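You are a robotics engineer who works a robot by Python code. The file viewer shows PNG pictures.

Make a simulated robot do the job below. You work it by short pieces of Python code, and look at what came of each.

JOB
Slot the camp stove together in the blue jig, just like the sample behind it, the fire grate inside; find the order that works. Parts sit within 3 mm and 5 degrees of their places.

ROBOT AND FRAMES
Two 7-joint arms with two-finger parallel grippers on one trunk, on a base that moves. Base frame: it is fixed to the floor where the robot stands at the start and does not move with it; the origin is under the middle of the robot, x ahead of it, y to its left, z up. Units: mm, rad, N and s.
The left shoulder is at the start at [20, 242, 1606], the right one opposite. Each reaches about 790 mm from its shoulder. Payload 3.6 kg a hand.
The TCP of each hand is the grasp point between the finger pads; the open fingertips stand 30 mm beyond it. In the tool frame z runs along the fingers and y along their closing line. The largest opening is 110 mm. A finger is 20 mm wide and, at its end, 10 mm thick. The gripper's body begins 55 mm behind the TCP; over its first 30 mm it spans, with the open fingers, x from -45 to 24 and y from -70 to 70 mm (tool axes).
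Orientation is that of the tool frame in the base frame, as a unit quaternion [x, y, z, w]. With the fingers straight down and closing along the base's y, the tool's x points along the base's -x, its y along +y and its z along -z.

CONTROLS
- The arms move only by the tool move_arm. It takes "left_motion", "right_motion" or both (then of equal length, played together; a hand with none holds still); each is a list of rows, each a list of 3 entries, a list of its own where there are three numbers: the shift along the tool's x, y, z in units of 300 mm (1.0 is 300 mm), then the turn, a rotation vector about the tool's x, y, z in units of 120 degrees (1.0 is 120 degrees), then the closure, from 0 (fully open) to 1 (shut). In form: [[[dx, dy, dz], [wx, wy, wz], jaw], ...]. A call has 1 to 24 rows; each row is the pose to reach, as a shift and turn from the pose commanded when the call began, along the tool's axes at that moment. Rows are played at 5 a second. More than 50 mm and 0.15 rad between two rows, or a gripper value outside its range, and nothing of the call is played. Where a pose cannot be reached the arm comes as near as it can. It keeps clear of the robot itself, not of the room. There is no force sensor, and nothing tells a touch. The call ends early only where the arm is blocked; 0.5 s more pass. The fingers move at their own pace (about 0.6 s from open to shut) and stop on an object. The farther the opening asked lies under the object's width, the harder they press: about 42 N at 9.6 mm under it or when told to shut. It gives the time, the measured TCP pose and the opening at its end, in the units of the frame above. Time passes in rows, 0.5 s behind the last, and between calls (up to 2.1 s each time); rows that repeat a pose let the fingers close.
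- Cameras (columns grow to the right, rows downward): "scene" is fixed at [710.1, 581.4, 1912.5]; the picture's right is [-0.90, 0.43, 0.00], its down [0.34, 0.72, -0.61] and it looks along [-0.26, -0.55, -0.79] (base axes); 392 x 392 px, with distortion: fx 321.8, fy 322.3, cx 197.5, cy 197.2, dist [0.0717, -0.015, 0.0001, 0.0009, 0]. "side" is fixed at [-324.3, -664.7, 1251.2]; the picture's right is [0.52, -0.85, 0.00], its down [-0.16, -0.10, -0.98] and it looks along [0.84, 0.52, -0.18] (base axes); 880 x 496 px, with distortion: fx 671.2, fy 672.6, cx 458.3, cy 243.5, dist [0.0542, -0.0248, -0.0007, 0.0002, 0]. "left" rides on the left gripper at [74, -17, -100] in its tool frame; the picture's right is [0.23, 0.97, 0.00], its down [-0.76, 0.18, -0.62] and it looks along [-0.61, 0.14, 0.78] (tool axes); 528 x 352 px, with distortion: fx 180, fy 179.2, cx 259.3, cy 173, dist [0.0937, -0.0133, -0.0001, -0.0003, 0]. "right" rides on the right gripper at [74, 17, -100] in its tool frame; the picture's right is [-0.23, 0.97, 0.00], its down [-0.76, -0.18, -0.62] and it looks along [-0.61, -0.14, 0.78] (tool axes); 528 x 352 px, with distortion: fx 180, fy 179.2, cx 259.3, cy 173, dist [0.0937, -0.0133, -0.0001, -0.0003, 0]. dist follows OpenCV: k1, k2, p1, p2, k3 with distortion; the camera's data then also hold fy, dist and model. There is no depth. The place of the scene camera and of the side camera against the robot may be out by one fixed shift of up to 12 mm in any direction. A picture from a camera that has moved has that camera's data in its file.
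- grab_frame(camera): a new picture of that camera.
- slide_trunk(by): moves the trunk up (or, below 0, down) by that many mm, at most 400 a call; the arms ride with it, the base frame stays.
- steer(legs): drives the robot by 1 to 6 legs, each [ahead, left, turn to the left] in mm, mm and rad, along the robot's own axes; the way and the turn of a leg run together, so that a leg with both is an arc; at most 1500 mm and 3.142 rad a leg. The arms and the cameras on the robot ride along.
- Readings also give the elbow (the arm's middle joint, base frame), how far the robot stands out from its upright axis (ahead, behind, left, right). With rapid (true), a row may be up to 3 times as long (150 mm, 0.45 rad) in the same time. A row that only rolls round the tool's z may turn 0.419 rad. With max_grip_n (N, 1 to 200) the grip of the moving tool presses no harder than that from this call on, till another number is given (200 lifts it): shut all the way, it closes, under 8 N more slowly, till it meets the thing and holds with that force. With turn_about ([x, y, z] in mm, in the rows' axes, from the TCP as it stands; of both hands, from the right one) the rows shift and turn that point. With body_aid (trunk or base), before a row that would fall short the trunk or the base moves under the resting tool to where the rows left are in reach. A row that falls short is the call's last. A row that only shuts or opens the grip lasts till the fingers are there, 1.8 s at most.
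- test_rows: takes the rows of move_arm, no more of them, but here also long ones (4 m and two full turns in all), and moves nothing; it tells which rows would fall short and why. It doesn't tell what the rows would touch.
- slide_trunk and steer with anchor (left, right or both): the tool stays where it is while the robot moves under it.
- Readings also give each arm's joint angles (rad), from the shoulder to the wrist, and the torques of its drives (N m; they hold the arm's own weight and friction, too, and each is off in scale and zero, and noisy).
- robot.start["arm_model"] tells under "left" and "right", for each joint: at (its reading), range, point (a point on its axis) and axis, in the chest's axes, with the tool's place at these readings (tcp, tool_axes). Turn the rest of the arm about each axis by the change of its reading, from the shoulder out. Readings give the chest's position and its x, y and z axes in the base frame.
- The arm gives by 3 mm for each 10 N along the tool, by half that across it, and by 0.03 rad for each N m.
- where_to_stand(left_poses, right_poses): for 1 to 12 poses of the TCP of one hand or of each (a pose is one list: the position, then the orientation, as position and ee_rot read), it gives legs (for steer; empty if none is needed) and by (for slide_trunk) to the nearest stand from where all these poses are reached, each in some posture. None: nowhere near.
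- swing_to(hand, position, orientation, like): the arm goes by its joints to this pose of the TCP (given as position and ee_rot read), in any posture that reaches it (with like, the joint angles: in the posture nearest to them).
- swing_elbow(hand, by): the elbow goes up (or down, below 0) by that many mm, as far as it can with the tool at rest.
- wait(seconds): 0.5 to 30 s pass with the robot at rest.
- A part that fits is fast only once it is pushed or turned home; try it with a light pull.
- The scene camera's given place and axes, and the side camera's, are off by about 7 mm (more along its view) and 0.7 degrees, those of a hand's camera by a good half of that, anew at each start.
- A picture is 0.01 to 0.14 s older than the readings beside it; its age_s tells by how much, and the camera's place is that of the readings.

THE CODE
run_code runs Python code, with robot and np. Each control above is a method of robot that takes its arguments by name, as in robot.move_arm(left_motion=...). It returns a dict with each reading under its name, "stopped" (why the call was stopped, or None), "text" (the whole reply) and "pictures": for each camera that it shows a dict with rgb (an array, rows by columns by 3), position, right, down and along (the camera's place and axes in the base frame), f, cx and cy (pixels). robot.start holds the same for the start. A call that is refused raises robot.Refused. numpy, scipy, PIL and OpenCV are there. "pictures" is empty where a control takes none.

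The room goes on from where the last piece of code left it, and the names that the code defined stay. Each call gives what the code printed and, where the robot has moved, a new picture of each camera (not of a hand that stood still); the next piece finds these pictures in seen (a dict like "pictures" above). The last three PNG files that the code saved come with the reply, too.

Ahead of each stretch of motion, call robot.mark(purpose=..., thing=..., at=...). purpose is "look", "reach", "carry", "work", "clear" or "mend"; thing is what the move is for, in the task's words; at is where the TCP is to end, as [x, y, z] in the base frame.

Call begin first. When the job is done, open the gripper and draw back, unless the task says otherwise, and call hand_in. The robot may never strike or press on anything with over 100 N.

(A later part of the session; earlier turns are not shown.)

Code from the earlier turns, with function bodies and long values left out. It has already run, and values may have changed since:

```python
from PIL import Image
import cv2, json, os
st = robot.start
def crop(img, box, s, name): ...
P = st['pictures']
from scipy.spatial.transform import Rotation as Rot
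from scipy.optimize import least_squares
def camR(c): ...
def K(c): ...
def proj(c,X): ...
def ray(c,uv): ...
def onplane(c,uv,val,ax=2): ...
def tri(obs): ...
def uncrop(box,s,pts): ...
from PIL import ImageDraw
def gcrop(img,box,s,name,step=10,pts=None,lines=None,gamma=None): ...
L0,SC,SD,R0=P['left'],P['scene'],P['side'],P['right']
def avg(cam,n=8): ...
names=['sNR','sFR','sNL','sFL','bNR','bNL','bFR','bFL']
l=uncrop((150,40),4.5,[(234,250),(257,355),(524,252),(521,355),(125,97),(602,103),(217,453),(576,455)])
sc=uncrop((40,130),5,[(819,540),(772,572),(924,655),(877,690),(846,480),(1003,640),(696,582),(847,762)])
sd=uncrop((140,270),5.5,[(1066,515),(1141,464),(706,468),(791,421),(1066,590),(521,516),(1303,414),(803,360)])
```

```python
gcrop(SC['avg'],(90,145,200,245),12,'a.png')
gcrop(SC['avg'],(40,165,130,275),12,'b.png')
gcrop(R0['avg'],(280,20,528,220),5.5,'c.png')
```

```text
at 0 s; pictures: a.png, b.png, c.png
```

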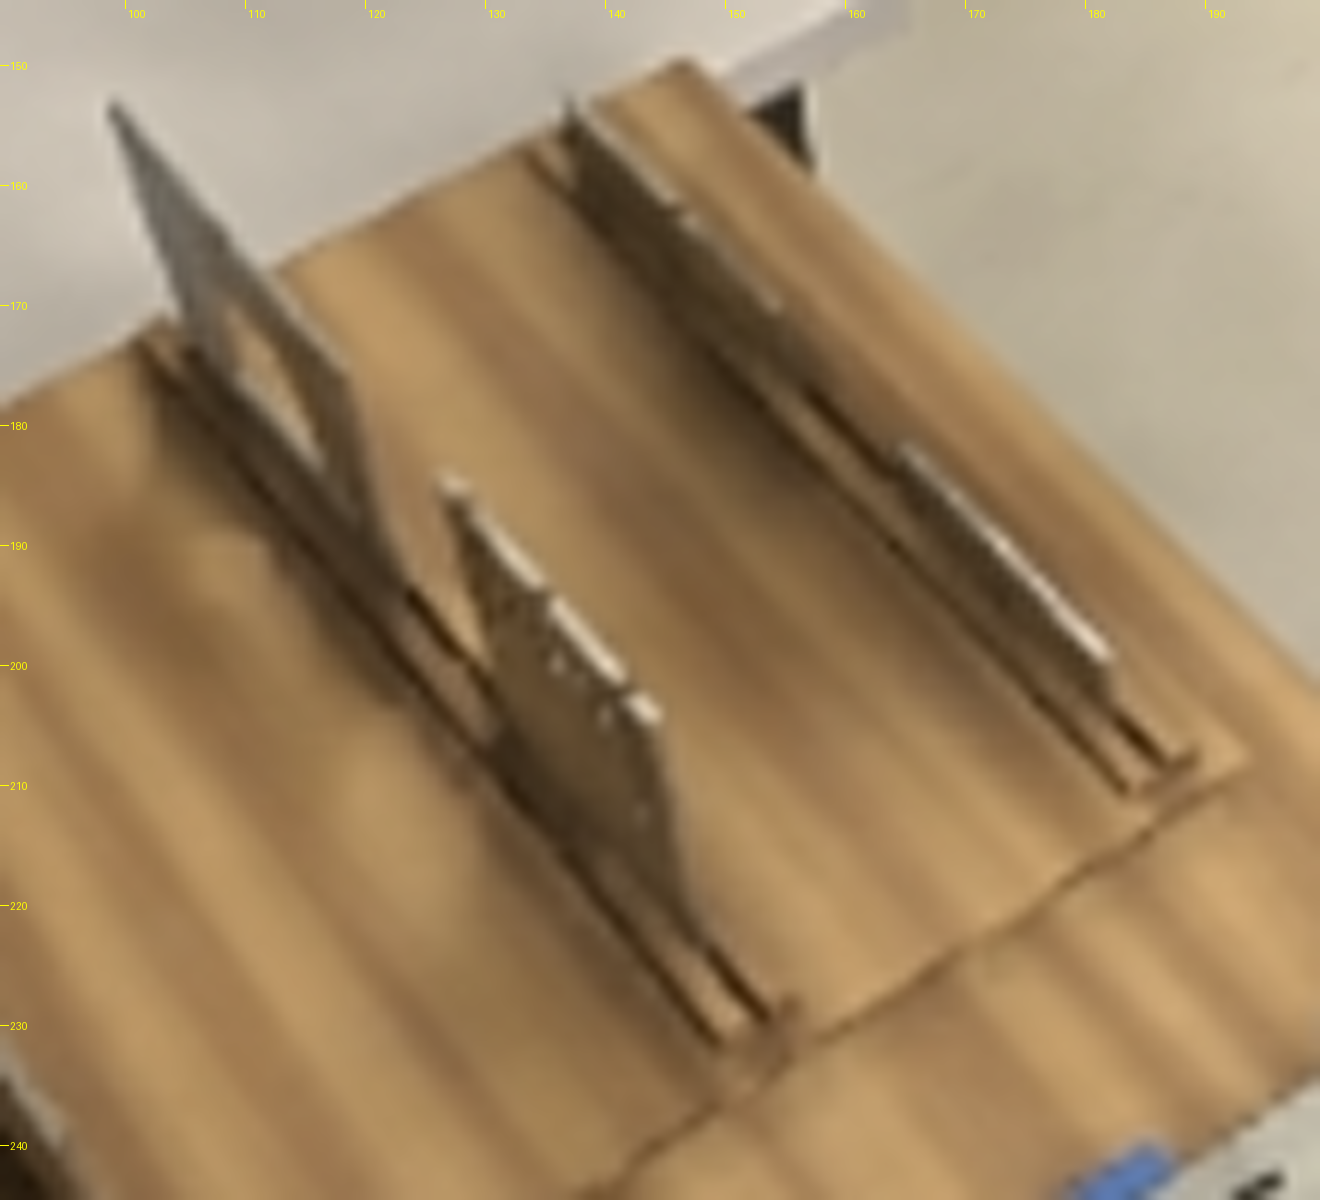

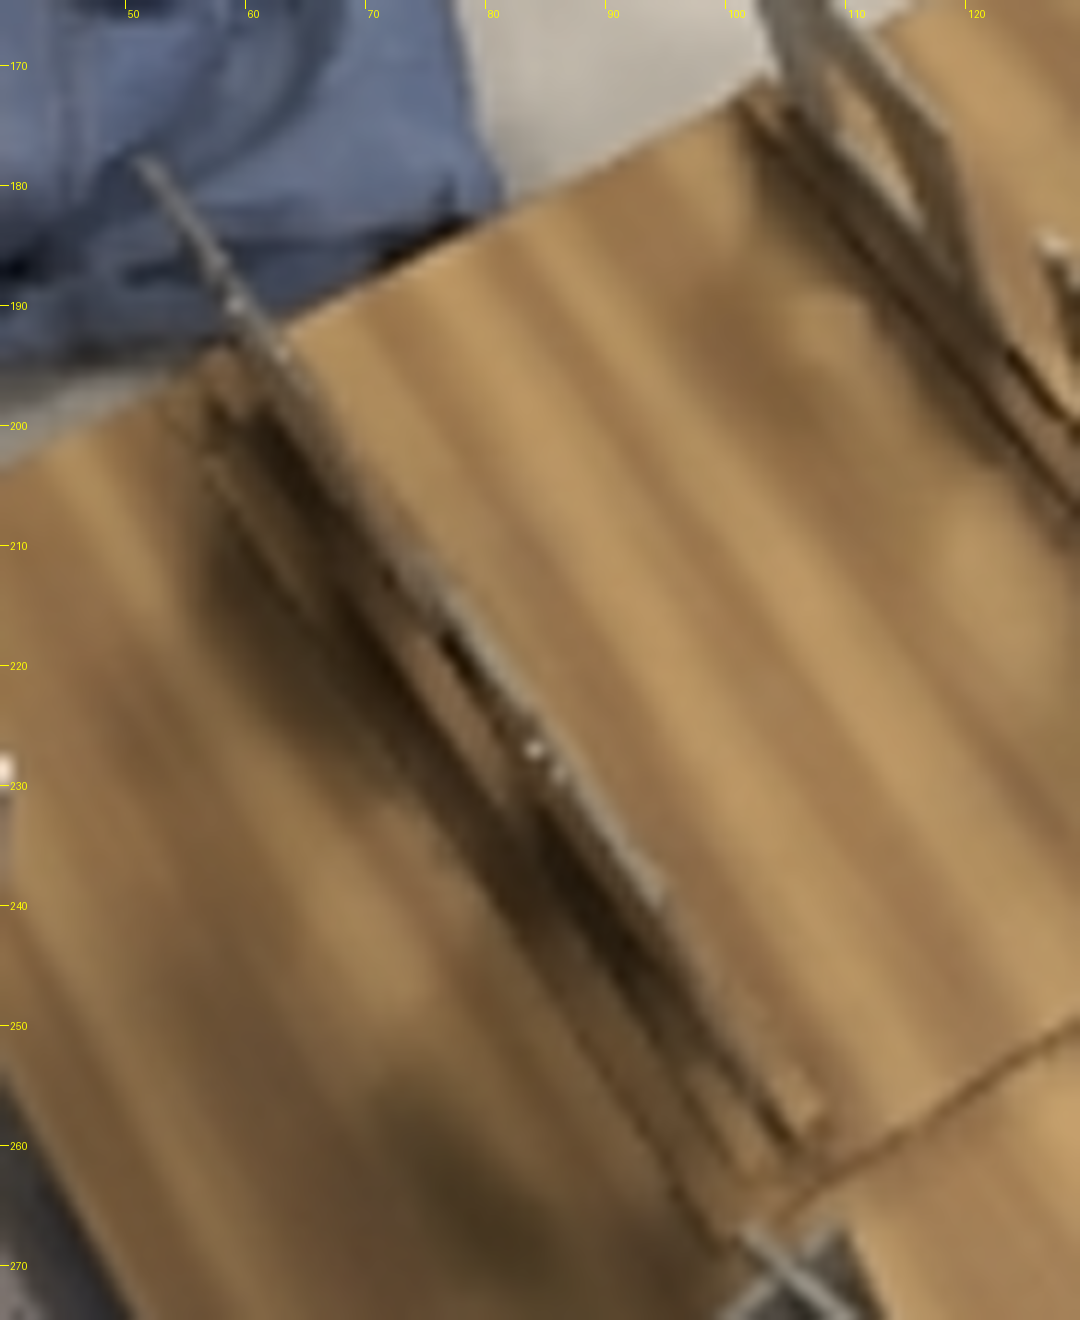

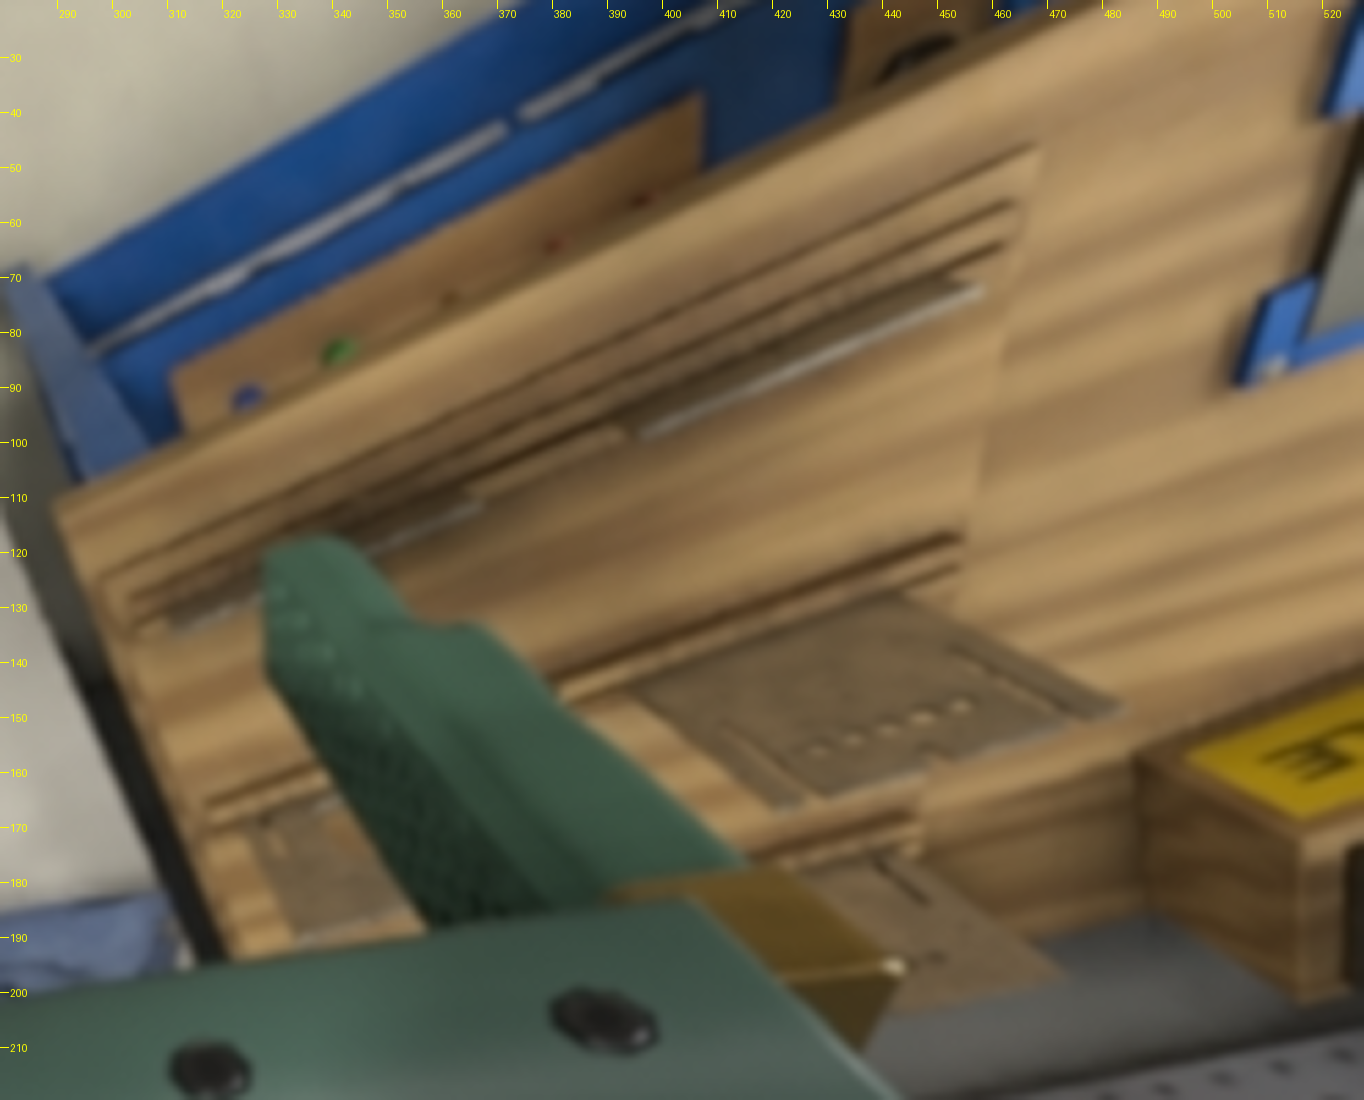

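```python
obs0={
'A+':{'side':(462.3,268.3),'scene':(144.2,204.6),'right':(484,148.3)},
'A-':{'side':(534.2,273.9),'scene':(126.6,184.2),'right':(420.5,167)},
'F+':{'side':(574.8,281.8),'scene':(118.2,175.8)},
'F-':{'side':(676,289.5),'scene':(98.7,152.8),'right':(333,191)},
'K+':{'side':(487,250),'scene':(94.5,240),'right':(474,196.7)},
'K-':{'side':(565,255),'scene':(72.5,209)},
'B-':{'side':(670,257.6),'scene':(51.3,177.7)},
'S+':{'side':(427.8,358.5),'scene':(181.8,199.6),'right':(458.5,72.5)},
'S-':{'side':(508.2,367.8),'scene':(164.5,181.5),'right':(395.5,98.8)},
'L+':{'side':(554.3,373.7),'scene':(154.5,170.5),'right':(367.5,111.5)},
'L-':{'side':(669.5,388),'scene':(137,152.5),'right':(310.5,134.5)},
}
for i,n in enumerate(names): obs0[n]={'left':tuple(l[i]),'scene':tuple(sc[i]),'side':tuple(sd[i])}
obs0['bFR']['right']=(511,86.5)
for n,o in obs0.items():
    print(n,tri([(P[k],uv) for k,uv in o.items()]))
gcrop(L0['avg'],(330,95,425,180),13,'a.png',gamma=0.7)
gcrop(SC['avg'],(220,298,282,358),18,'b.png',gamma=0.7)
gcrop(L0['avg'],(0,40,170,240),6,'c.png')
```

```text
A+ (array([ 597.28, -109.24, 1000.69]), [array([2.1, 4.9]), array([-1.5, -0.8]), array([ 7.8, -1.1])])
A- (array([ 624.05, -225.75, 1001.21]), [array([1.8, 4.4]), array([-1.4, -1.1]), array([ 5.1, -0.8])])
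F+ (array([ 638.21, -281.19,  996.93]), [array([-2.6,  1.8]), array([-0.9, -0.9])])
F- (array([ 671.66, -433.84,  995.79]), [array([2.1, 3.4]), array([-0.8, -1.1]), array([ 2.5, -0.3])])
K+ (array([787.68, -48.6 , 992.12]), [array([1.5, 4.7]), array([-1., -1.]), array([5.5, 0.9])])
K- (array([ 822.39, -191.4 , 1000.48]), [array([-0.2,  0.1]), array([-0.1, -0.1])])
B- (array([ 862.56, -368.68, 1004.73]), [array([-2.1,  1.8]), array([-0.9, -1. ])])
S+ (array([ 444.21, -143.44,  901.32]), [array([2.2, 4.8]), array([-1.7, -0.5]), array([ 7.8, -3.5])])
S- (array([ 470.55, -260.66,  902.07]), [array([2.2, 5.1]), array([-1.6, -0.9]), array([ 5.4, -2.3])])
L+ (array([ 484.86, -326.11,  906.5 ]), [array([3.9, 2.3]), array([-0.6, -0.2]), array([ 3.4, -1.6])])
L- (array([ 517.11, -469.18,  903.77]), [array([2.5, 4.5]), array([-1.3, -1.2]), array([ 3.1, -1.4])])
sNR (array([431.82,  32.89, 871.3 ]), [array([ 2.1, -1.4]), array([-1.1, -0.7]), array([-0.4, -0.3])])
sFR (array([474.05,  42.38, 870.98]), [array([ 1.6, -0.6]), array([-1. , -0.7]), array([-0.8,  0.2])])
sNL (array([405.08, 146.84, 870.9 ]), [array([ 3.8, -1.2]), array([-1.4, -1. ]), array([0.7, 0.6])])
sFL (array([446.78, 156.03, 870.75]), [array([ 3.3, -0.5]), array([-1.3, -1.2]), array([0.3, 0.8])])
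bNR (array([390.27,  -4.84, 871.08]), [array([ 2. , -1.9]), array([-1.1, -0.4]), array([-0.3, -0.5])])
bNL (array([350.12, 161.18, 871.27]), [array([ 4.6, -2.6]), array([-1.6, -0.7]), array([1. , 0.5])])
bFR (array([530.36,  21.69, 864.7 ]), [array([-0.2, -0.7]), array([-2. , -0.6]), array([1.3, 5.1]), array([ 8.9, -1.9])])
bFL (array([488.61, 193.84, 870.96]), [array([3.1, 0. ]), array([-1.2, -1.4]), array([0.4, 1.3])])
at 0 s; pictures: a.png, b.png, c.png
```

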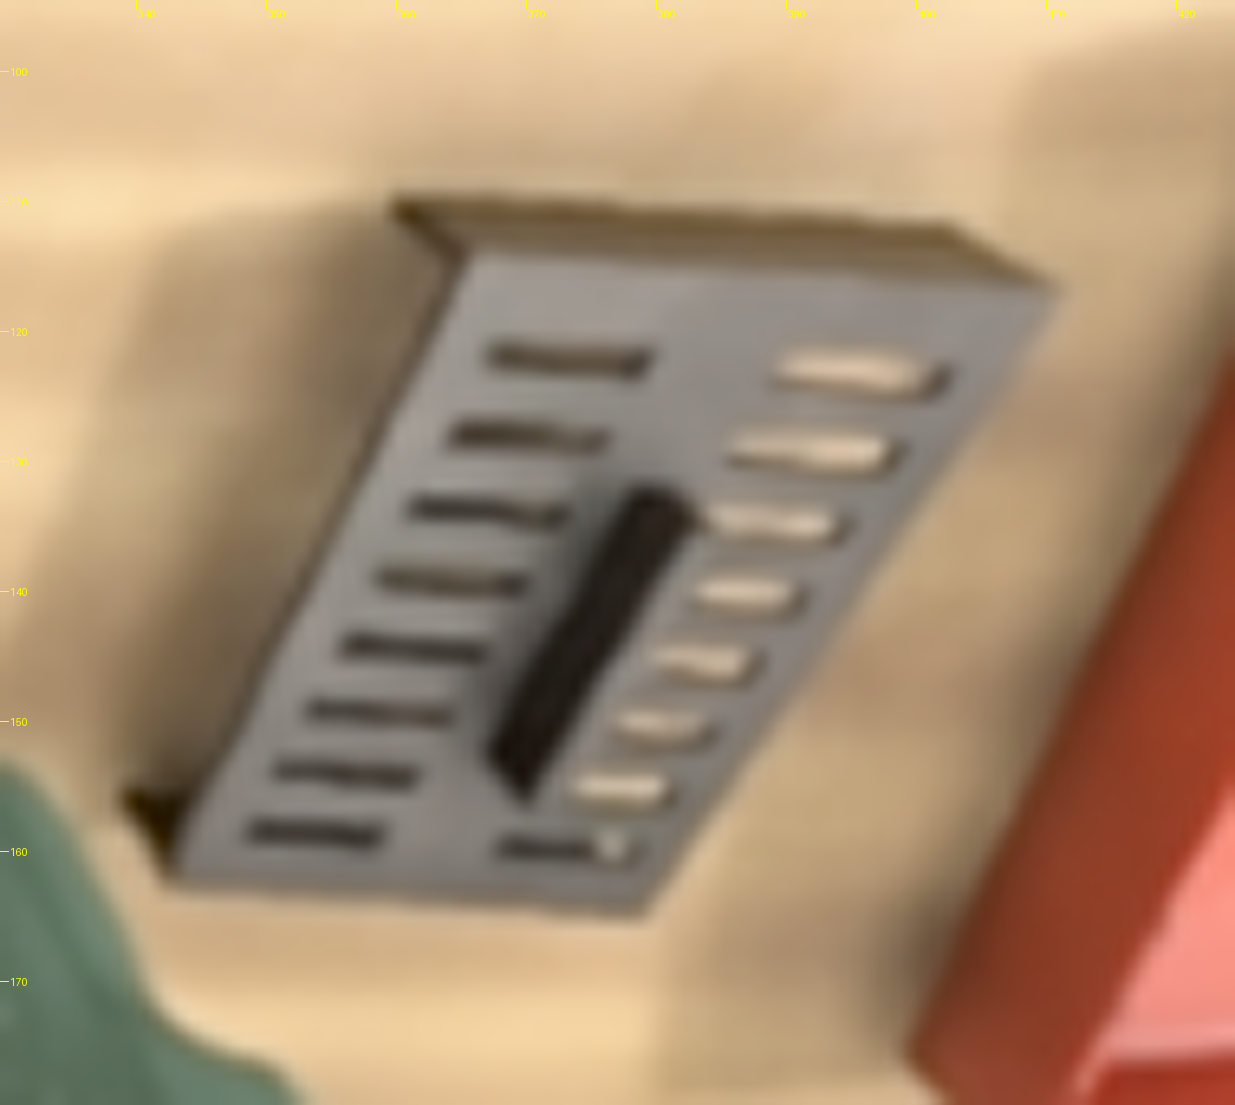

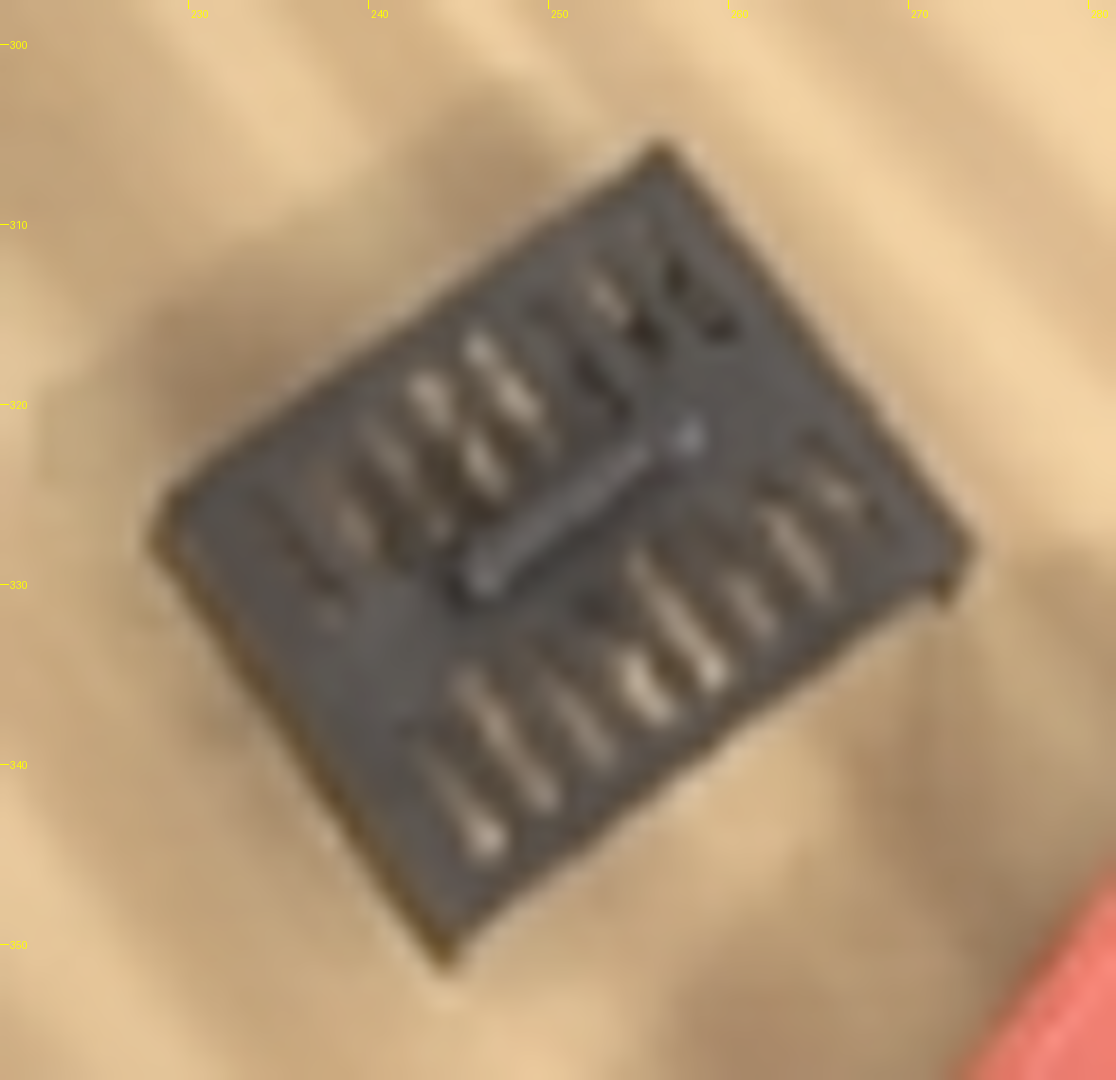

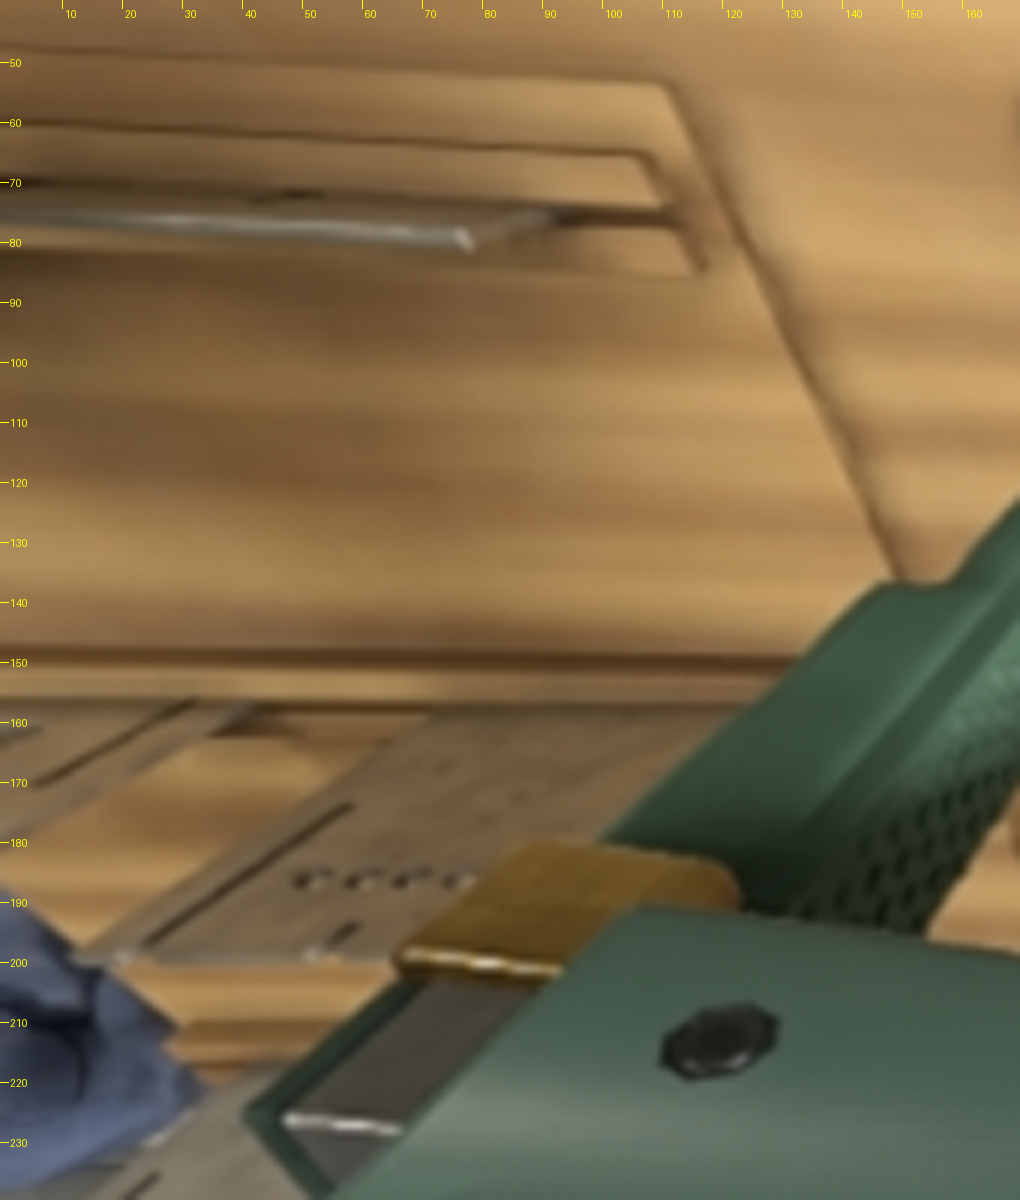

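```python
import time
g_sd=uncrop((140,270),5.5,[(68,287),(266,317),(503,222),(268,392),(228,224),(346,180)])
obs0['gNL']={'left':(411,116.6),'scene':(273.6,328),'side':tuple(g_sd[0])}
obs0['gNR']={'left':(365.5,114),'scene':(256.3,305.4),'side':tuple(g_sd[1])}
obs0['gFR']={'left':(342.3,162.2),'scene':(229,325),'side':tuple(g_sd[2])}
obs0['gFL']={'left':(379.3,164.8),'scene':(245.5,348.2)}
obs0['gNRb']={'left':(359.5,109.6),'side':tuple(g_sd[3])}
obs0['hN']={'left':(382.5,133.8),'scene':(258.3,321.5),'side':tuple(g_sd[4])}
obs0['hF']={'left':(369.2,155.8),'scene':(245.7,330.2),'side':tuple(g_sd[5])}
obs0['A-']['left']=(11.5,199.3); obs0['S+']['left']=(77.3,79.5)
obs0['K-'].pop('scene'); obs0.pop('K-')
def adj(c,d):
    c2=dict(c); Rm=Rot.from_rotvec(d[3:]).as_matrix()
    c2['position']=c['position']+d[:3]
    for k in ['right','down','along']: c2[k]=Rm@c[k]
    return c2
cams=['left','right','scene','side']; pn=list(obs0)
X0=np.array([tri([(P[k],uv) for k,uv in obs0[n].items()])[0] for n in pn])
def res(x):
    D=x[:24].reshape(4,6); X=x[24:].reshape(-1,3); C={k:adj(P[k],D[i]) for i,k in enumerate(cams)}
    r=[]
    for j,n in enumerate(pn):
        for k,uv in obs0[n].items(): r+=list((proj(C[k],X[j])[0]-uv)/0.4)
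    for i,(sp,sr) in enumerate([(2.5,.005),(2.5,.005),(8,.008),(8,.008)]): r+=list(D[i,:3]/sp)+list(D[i,3:]/sr)
    zs=[X[pn.index(n),2] for n in names[:4]]; r+=list((np.array(zs)-np.mean(zs))/0.3)
    zs=[X[pn.index(n),2] for n in names[4:]]; r+=list((np.array(zs)-np.mean(zs))/0.3)
    zs=[X[pn.index(n),2] for n in ['A+','A-','B-']]; r+=list((np.array(zs)-np.mean(zs))/0.3)
    zs=[X[pn.index(n),2] for n in ['S+','S-','L+','L-']]; r+=list((np.array(zs)-np.mean(zs))/0.3)
    return np.array(r)
s=least_squares(res,np.r_[np.zeros(24),X0.ravel()],loss='soft_l1')
D0=s.x[:24].reshape(4,6); XP={n:s.x[24:].reshape(-1,3)[j] for j,n in enumerate(pn)}
print(np.c_[D0[:,:3],np.degrees(D0[:,3:])], np.sqrt(np.mean(s.fun**2)))
C0={k:adj(P[k],D0[i]) for i,k in enumerate(cams)}
ctr=np.mean([XP[n] for n in names[:4]],0)
d=XP['bNL']+XP['bFL']-XP['bNR']-XP['bFR']; th=np.arctan2(-d[0],d[1]); print(ctr,np.degrees(th))
Rj=Rot.from_rotvec([0,0,th]).as_matrix()
for n in pn: print(n,XP[n],(XP[n]-ctr)@Rj,[np.round(proj(C0[k],XP[n])[0]-uv,1).tolist() for k,uv in obs0[n].items()])
def Rdown(yaw):  # yaw in deg from the start orientation
    return Rot.from_rotvec([0,0,np.radians(yaw)])*Rot.from_quat([0,1,0,0])
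def pose(p,yaw): return [float(a) for a in p]+[float(a) for a in Rdown(yaw).as_quat()]
for y in (103,-77):
    ps=[pose((610,-167,1000),y),pose((849,-310,1000),y),pose((849,-310,1060),y),pose((805,-120,1060),y),pose((655,-357,1000),y),pose((457,-202,915),y),pose((501,-398,915),y),pose((453,38,1000),13),pose((426,151,1040),13),pose((400,85,1130),y),pose((480,105,1130),y)]
    print(y,robot.where_to_stand(right_poses=ps))
    print(y,robot.where_to_stand(right_poses=ps,left_poses=[pose((430,345,925),10),pose((440,95,930),-77)]))
```

```text
[[ -2.26   1.29   1.35  -0.07  -0.29  -0.25]
 [  0.49  -0.28  -0.06   0.22  -0.03  -0.12]
 [  9.99  -2.71  -7.73  -0.17  -0.15   0.1 ]
 [  9.11 -10.43  -8.97  -0.17   0.28   0.21]] 0.7739061477445418
[447.99  89.43 854.76] 13.121962059887906
A+ [ 607.43 -110.49  991.84] [ 109.88 -230.9   137.08] [[0.1, 0.2], [-0.1, 0.2], [0.1, -0.1]]
A- [ 635.19 -227.26  991.77] [ 110.41 -350.92  137.  ] [[-0.3, 0.0], [-0.2, 0.1], [-0.2, -0.1], [-0.1, 0.1]]
F+ [ 650.23 -290.46  983.89] [ 110.71 -415.88  129.13] [[-0.1, 0.1], [-0.4, -0.4]]
F- [ 684.32 -436.78  984.77] [ 110.7  -566.11  130.  ] [[0.1, -0.1], [0.1, 0.4], [0.0, -0.1]]
K+ [798.11 -49.58 983.66] [ 309.42 -214.86  128.9 ] [[-0.0, -0.0], [0.5, 0.1], [-0.1, 0.3]]
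B- [ 875.8  -377.17  991.71] [ 310.71 -551.54  136.95] [[-0.0, -0.1], [-0.0, -0.2]]
S+ [ 452.69 -146.3   892.9 ] [ -48.94 -230.64   38.13] [[0.1, -0.4], [-0.1, -0.1], [0.0, -0.2], [0.0, -0.0]]
S- [ 479.59 -263.92  893.03] [ -49.45 -351.29   38.27] [[-0.1, 0.2], [-0.2, -0.3], [0.1, 0.2]]
L+ [ 495.2  -326.9   893.01] [ -48.54 -416.18   38.25] [[-0.0, -0.2], [0.9, 1.6], [-0.5, 0.0]]
L- [ 527.75 -473.23  893.08] [ -50.06 -566.07   38.32] [[0.0, 0.5], [-0.2, -0.3], [0.6, 0.2]]
sNR [440.03  25.92 854.77] [-22.17 -60.04   0.  ] [[0.3, -0.2], [0.0, -0.0], [0.3, -0.1]]
sFR [483.43  36.02 854.73] [ 22.39 -60.05  -0.04] [[0.0, -0.1], [0.1, 0.1], [0.1, -0.2]]
sNL [412.87 143.11 854.79] [-22.02  60.25   0.03] [[0.1, -0.1], [0.2, 0.1], [0.2, 0.0]]
sFL [455.64 152.65 854.77] [21.8  59.84  0.  ] [[0.1, -0.1], [0.1, 0.1], [0.2, -0.0]]
bNR [396.49 -13.2  855.43] [-73.46 -88.25   0.66] [[0.1, 0.0], [0.4, -0.3], [0.1, -0.1]]
bNL [356.75 157.76 855.49] [-73.35  87.26   0.73] [[-0.4, 0.1], [0.2, 0.3], [-0.1, -0.0]]
bFR [538.61  19.02 855.53] [ 72.27 -89.14   0.77] [[-0.1, 0.1], [-0.3, -0.0], [-0.1, 0.6], [0.1, 0.1]]
bFL [498.29 191.51 855.47] [72.16 88.    0.71] [[0.0, -0.2], [0.2, 0.2], [0.2, -0.1]]
gNL [389.29 411.27 874.1 ] [ 15.9  326.76  19.34] [[-0.6, -0.2], [0.2, 0.3], [-0.2, -0.5]]
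gNR [401.11 330.23 873.57] [  9.01 245.16  18.81] [[-0.4, 0.0], [-0.2, 0.1], [-1.1, -0.1]]
gFR [509.2  345.88 874.93] [117.83 235.86  20.17] [[0.2, -0.2], [-0.3, 0.0], [0.1, -0.1]]
gFL [496.51 423.86 879.17] [123.18 314.68  24.41] [[-0.0, 0.0], [0.1, 0.0]]
gNRb [401.82 330.75 848.12] [  9.82 245.51  -6.64] [[-0.2, 0.1], [-0.2, -0.0]]
hN [425.12 376.43 889.35] [ 42.88 284.7   34.59] [[1.2, 0.3], [-0.1, -0.6], [0.2, 0.8]]
hF [474.28 381.44 891.33] [ 91.9  278.42  36.57] [[1.1, 0.4], [-0.6, -0.7], [-0.0, 0.9]]
103 {'stopped': None, 'text': 'legs: [[150.0, -225.0, 0.0], [0.0, 0.0, 1.047]]\nby: -200.0', 'legs': [[150.0, -225.0, 0.0], [0.0, 0.0, 1.047]], 'by': -200.0, 'pictures': {}}
103 {'stopped': None, 'text': 'legs: None\nby: None', 'legs': None, 'by': None, 'pictures': {}}
-77 {'stopped': None, 'text': 'legs: [[150.0, -225.0, 0.0], [0.0, 0.0, 1.047]]\nby: -200.0', 'legs': [[150.0, -225.0, 0.0], [0.0, 0.0, 1.047]], 'by': -200.0, 'pictures': {}}
-77 {'stopped': None, 'text': 'legs: None\nby: None', 'legs': None, 'by': None, 'pictures': {}}
at 0 s; pictures: scene, side
```

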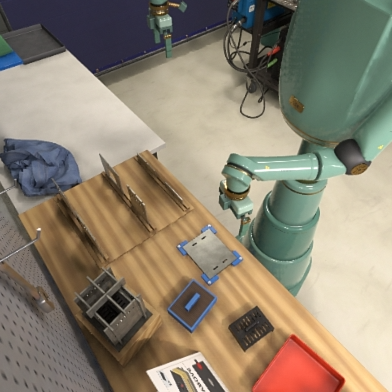

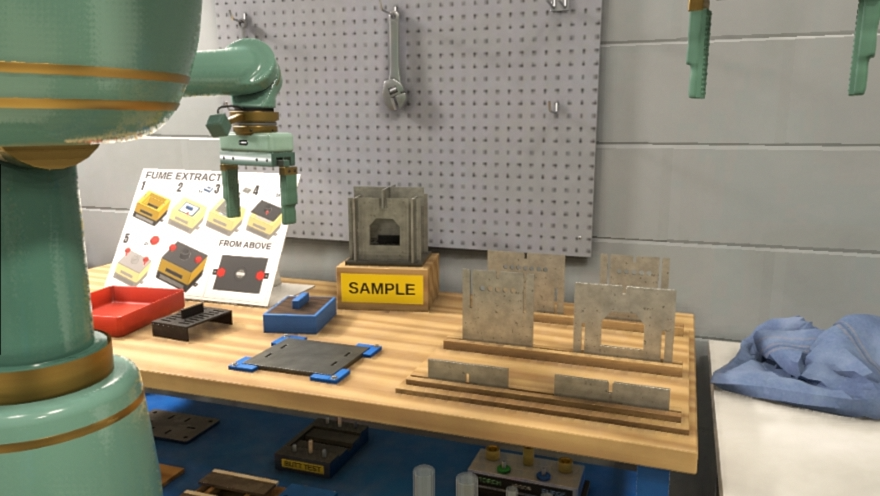

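```python
u_=Rj[:,0]; v_=Rj[:,1]
def J(u,v,z): return ctr+Rj@np.array([u,v,z],float)
def toJ(X): return (np.array(X)-ctr)@Rj
ang=np.linspace(0,2*np.pi,73)
lines=[proj(C0['scene'],np.c_[r*np.cos(ang),r*np.sin(ang),np.full(73,z)]) for r,z in [(270,0),(270,250)]]
gcrop(SC['avg'],(200,120,392,340),6,'a.png',lines=lines,gamma=0.7,step=20)
print('bench edge',[toJ(onplane(C0['scene'],p,848)[0]) for p in [(146.5,149.5),(199,200.5)]], [toJ(onplane(C0['left'],p,848)[0]) for p in [(264,21),(10,20)]])
print('robot',toJ([0,0,0]))
gcrop(SD['avg'],(0,300,880,496),1.7,'b.png',step=40,gamma=0.7)
gcrop(R0['avg'],(240,0,528,140),5,'c.png',gamma=0.7)
```

```text
bench edge [array([-113.91, -596.85,   -6.76]), array([-120.66, -210.76,   -6.76])] [array([-123.84,   54.65,   -6.76]), array([-112.49, -311.18,   -6.76])]
robot [-456.6    14.61 -854.76]
at 0 s; pictures: a.png, b.png, c.png
```

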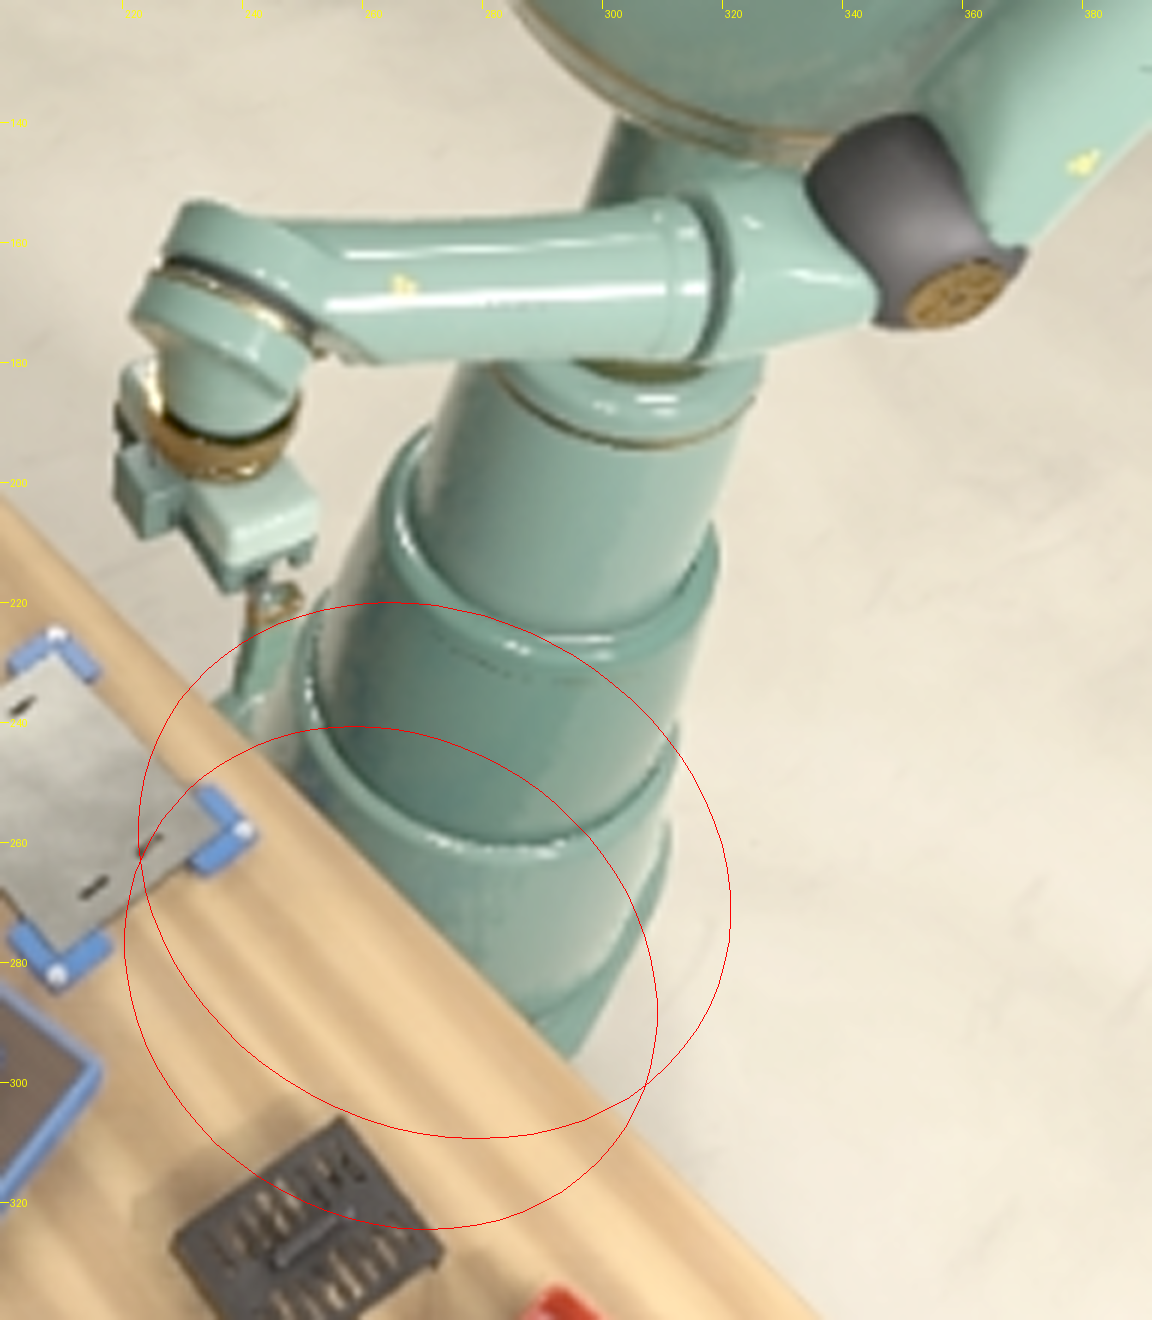

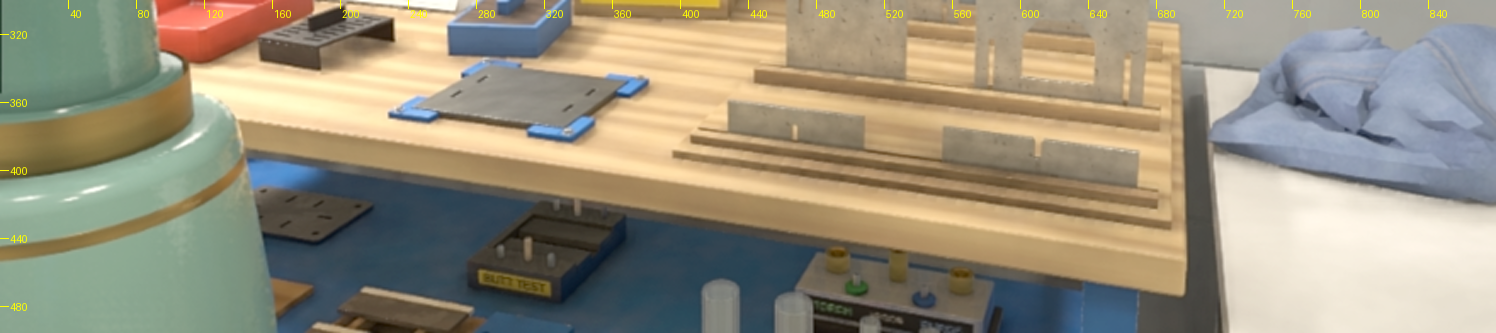

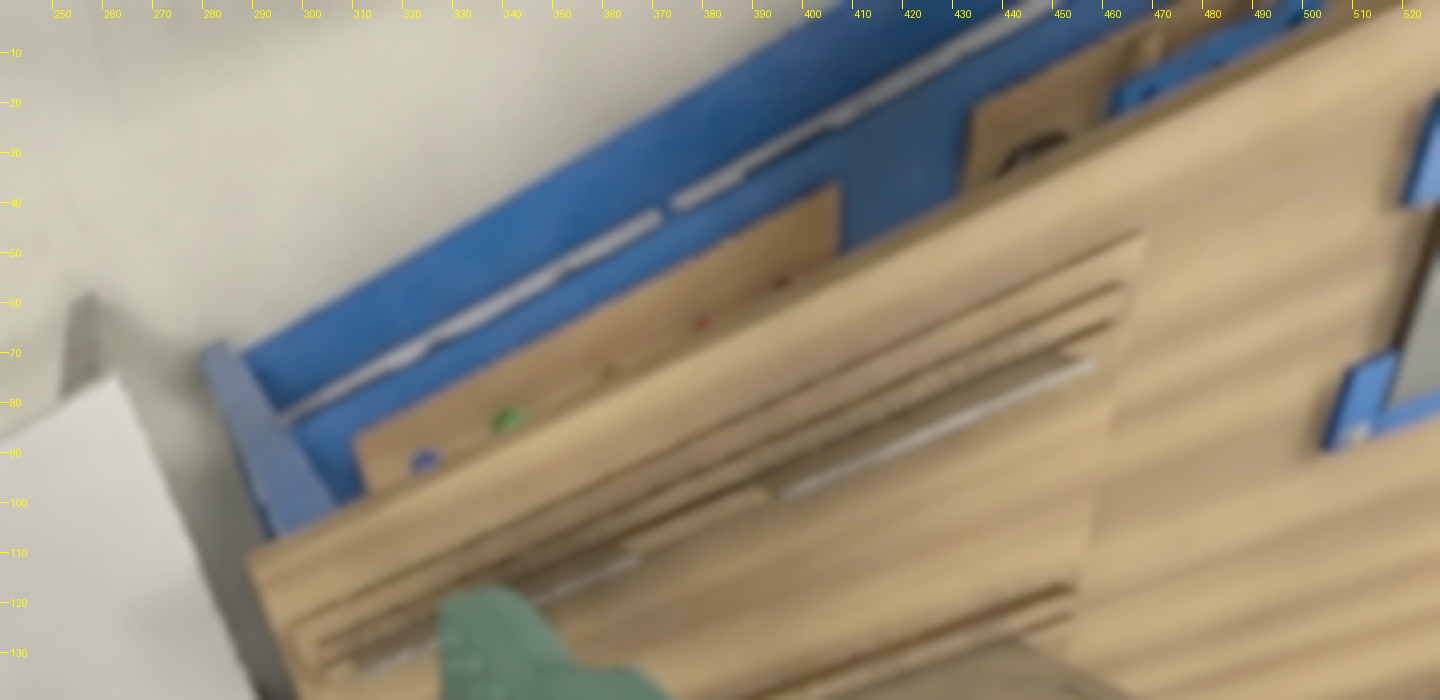

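```python
for p in [(295,295),(311,262),(312,245),(237,237),(248,238),(319,212),(263,203),(327,180)]:
    d=ray(C0['scene'],p)[0]; c=C0['scene']['position']; t=-(c[:2]@d[:2])/(d[:2]@d[:2]); X=c+t*d
    print(p,X,np.hypot(*X[:2]))
for p in [(142,400),(112,345),(88,300),(202,20),(190,90)]:
    d=ray(C0['side'],p)[0]; c=C0['side']['position']; t=-(c[:2]@d[:2])/(d[:2]@d[:2]); X=c+t*d
    print('side',p,X,np.hypot(*X[:2]))
print('leg',toJ(onplane(C0['right'],(283,68),0)[0]))
for z in (0,50,100,150): print('cab',z,toJ(onplane(C0['right'],[(289,71),(404,0)],z)))
AM=robot.start['arm_model']
def fk(side,q,chest_p=np.zeros(3),chest_R=np.eye(3),pts=False):
    m=AM[side]; Rm=np.eye(3); t=np.zeros(3); out=[]
    for i in range(7):
        a=np.array(m['axis'][i]); a=a/np.linalg.norm(a); p=np.array(m['point'][i])
        out.append(chest_p+chest_R@(Rm@p+t))
        Ri=Rot.from_rotvec(a*(q[i]-m['at'][i])).as_matrix()
        t=t+Rm@(p-Ri@p); Rm=Rm@Ri
    tcp=chest_p+chest_R@(Rm@np.array(m['tcp'])+t); Rt=chest_R@Rm@np.array(m['tool_axes']).T
    return (tcp,Rt,out) if pts else (tcp,Rt)
# largest shoulder-wrist distance
for e in (0.035,0.2,0.4,0.6,0.8,1.0,1.5,2.0,2.5):
    q=list(AM['right']['at']); q[3]=e; _,_,o=fk('right',q,pts=True); print(e,np.linalg.norm(o[5]-o[1]))
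```

```text
(295, 295) [-87.59 175.43  56.94] 196.0771579474557
(311, 262) [-83.1  159.06 451.87] 179.4573638266107
(312, 245) [-72.43 127.12 575.44] 146.30887750266373
(237, 237) [ 162.88 -128.36  424.12] 207.37607487896258
(248, 238) [ 111.93 -100.26  420.33] 150.2642193211228
(319, 212) [-57.53  91.9  804.43] 108.4182024731671
(263, 203) [ 87.58 -83.64 736.25] 121.09814351607265
(327, 180) [-45.64  68.49 987.39] 82.30289443807608
side (142, 400) [ 74.51 -46.17 949.08] 87.65577635899393
side (112, 345) [  56.59  -32.76 1011.83] 65.38948577381171
side (88, 300) [  42.75  -23.48 1060.72] 48.7741399136125
side (202, 20) [ 134.3  -106.08 1329.1 ] 171.1410732383019
side (190, 90) [ 123.94  -93.59 1263.78] 155.30985911586535
leg [ -75.8  -547.21 -854.76]
cab 0 [[ -41.99 -517.74 -854.76]
 [ -60.25  125.32 -854.76]]
cab 50 [[ -52.78 -520.57 -804.76]
 [ -70.38   99.34 -804.76]]
cab 100 [[ -63.57 -523.39 -754.76]
 [ -80.51   73.35 -754.76]]
cab 150 [[ -74.35 -526.22 -704.76]
 [ -90.64   47.37 -704.76]]
0.035 600.963347281219
0.2 602.8564205571978
0.4 599.6627172265479
0.6 590.487079790633
0.8 575.4216505499974
1.0 554.6177834764944
1.5 479.01205472946
2.0 373.7483807601232
2.5 245.52866376026833
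at 0 s; pictures: none, as the robot has not moved
```

```python
gcrop(SC['avg'],(0,160,110,340),7,'a.png',gamma=0.8)
gcrop(SD['avg'],(360,0,620,140),5,'b.png',step=20)
```

```text
at 0 s; pictures: a.png, b.png
```

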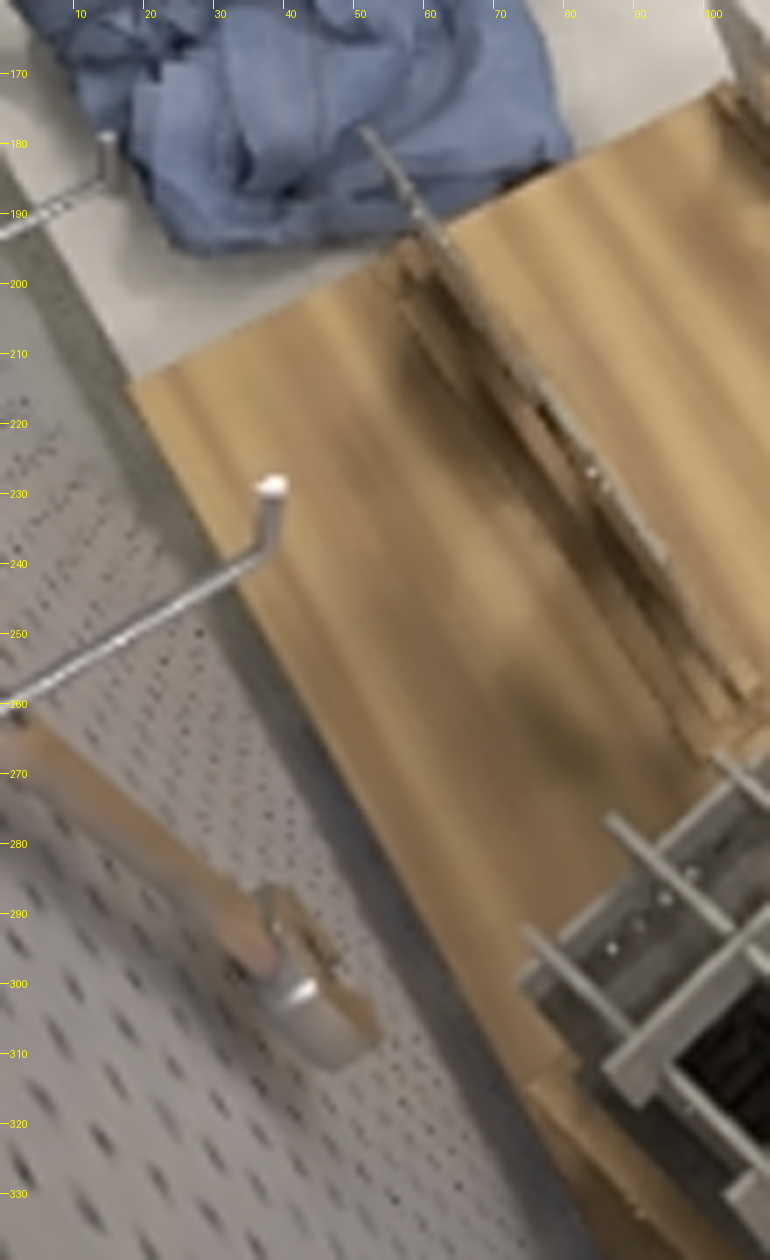

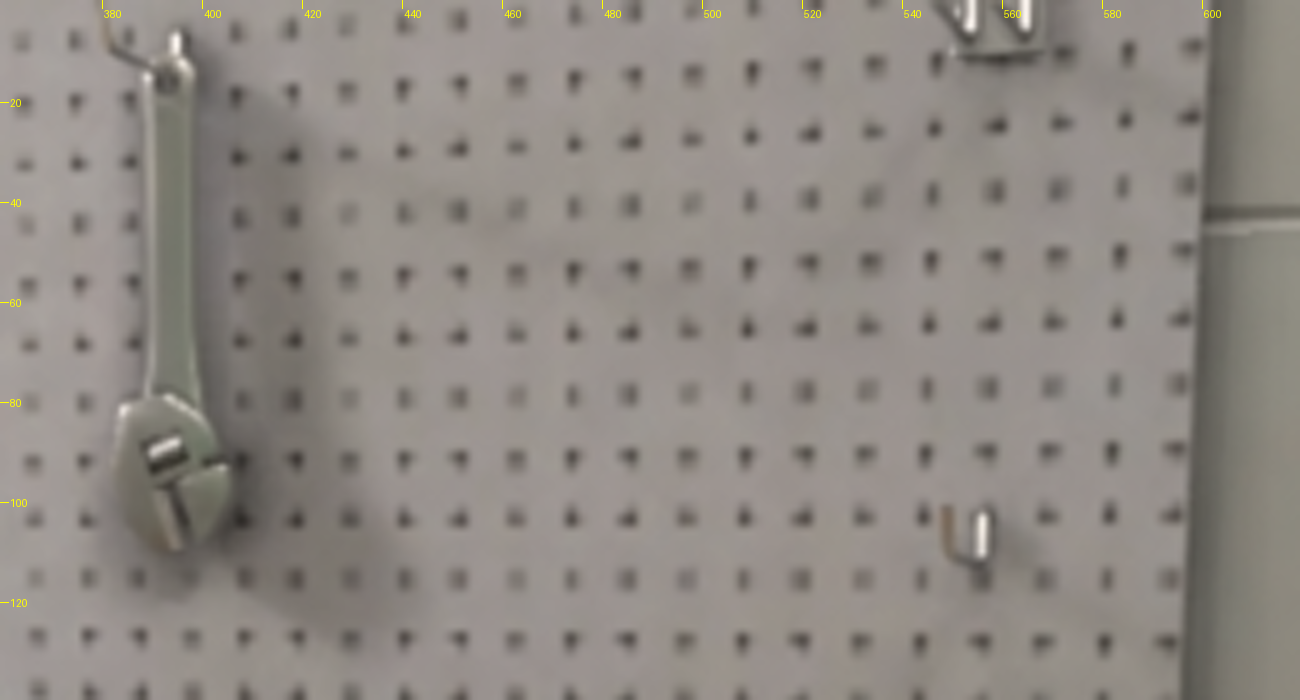

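```python
for n,a,b in [('hook low tip',(15,179),(549,100.7)),('hook low bend',(14.7,186),(549.3,110.5)),('hook wrench bend',(37.5,238),(381.7,9.5))]:
    X,e=tri([(C0['scene'],a),(C0['side'],b)]); print(n,X,toJ(X),e)
print('bench back corner',toJ(onplane(C0['scene'],(18,214.5),848)[0]))
# sample
for n,a,b in [('front top +v',(139,301.5),(347.8,197.7)),('front top -v',(101.7,267.2),(420.5,197.3)),('sideR near top',(109,267),(412,198)),('sideL near top',(139.5,293.5),(353.5,197.5)),('long bar +v',(125,312.5),(353.5,186)),('long bar -v',(86.5,276),(423.3,187)),('short bar near',(122.5,277),(382.3,189.5)),('short bar far',(86.3,312),(395,184.3)),('base NL top',(152,314),(345,260.5))]:
    X,e=tri([(C0['scene'],a),(C0['side'],b)]); print(n,X,toJ(X),e)
gcrop(L0['avg'],(165,50,295,150),10,'a.png')
```

```text
hook low tip [ 911.74 -121.11 1266.93] [ 403.84 -310.32  412.17] [array([0.2, 0.3]), array([ 0.3, -0.3])]
hook low bend [ 921.19 -117.69 1248.07] [ 413.83 -309.14  393.31] [array([0.1, 0.1]), array([ 0.1, -0.1])]
hook wrench bend [ 839.2   226.42 1450.99] [412.1   44.6  596.23] [array([0.3, 0.2]), array([ 0.2, -0.2])]
bench back corner [ 477.99 -598.58   -6.76]
front top +v [ 731.82  240.97 1073.45] [310.82  83.16 218.69] [array([0.2, 0.1]), array([ 0.3, -0.1])]
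front top -v [ 795.06  105.21 1075.97] [341.59 -63.42 221.21] [array([-0.3, -0.2]), array([-0.4,  0.2])]
sideR near top [ 776.84  113.32 1075.93] [325.68 -51.39 221.17] [array([-0.3, -0.2]), array([-0.4,  0.2])]
sideL near top [ 724.74  221.27 1075.48] [299.46  65.57 220.72] [array([-0.2, -0.1]), array([-0.3,  0.1])]
long bar +v [ 771.6   259.48 1092.75] [353.77  92.15 237.99] [array([0.1, 0.1]), array([ 0.1, -0. ])]
long bar -v [ 834.97  123.91 1092.98] [384.7  -54.27 238.21] [array([0.3, 0.2]), array([ 0.3, -0.2])]
short bar near [ 750.71  166.9  1092.65] [312.41   6.73 237.89] [array([-0.1, -0. ]), array([-0.1,  0. ])]
short bar far [ 857.45  215.67 1091.17] [427.43  29.99 236.41] [array([-0., -0.]), array([-0.1,  0. ])]
base NL top [712.14 238.73 945.28] [291.15  85.43  90.51] [array([-0.3, -0.1]), array([-0.5,  0.1])]
at 0 s; pictures: a.png
```

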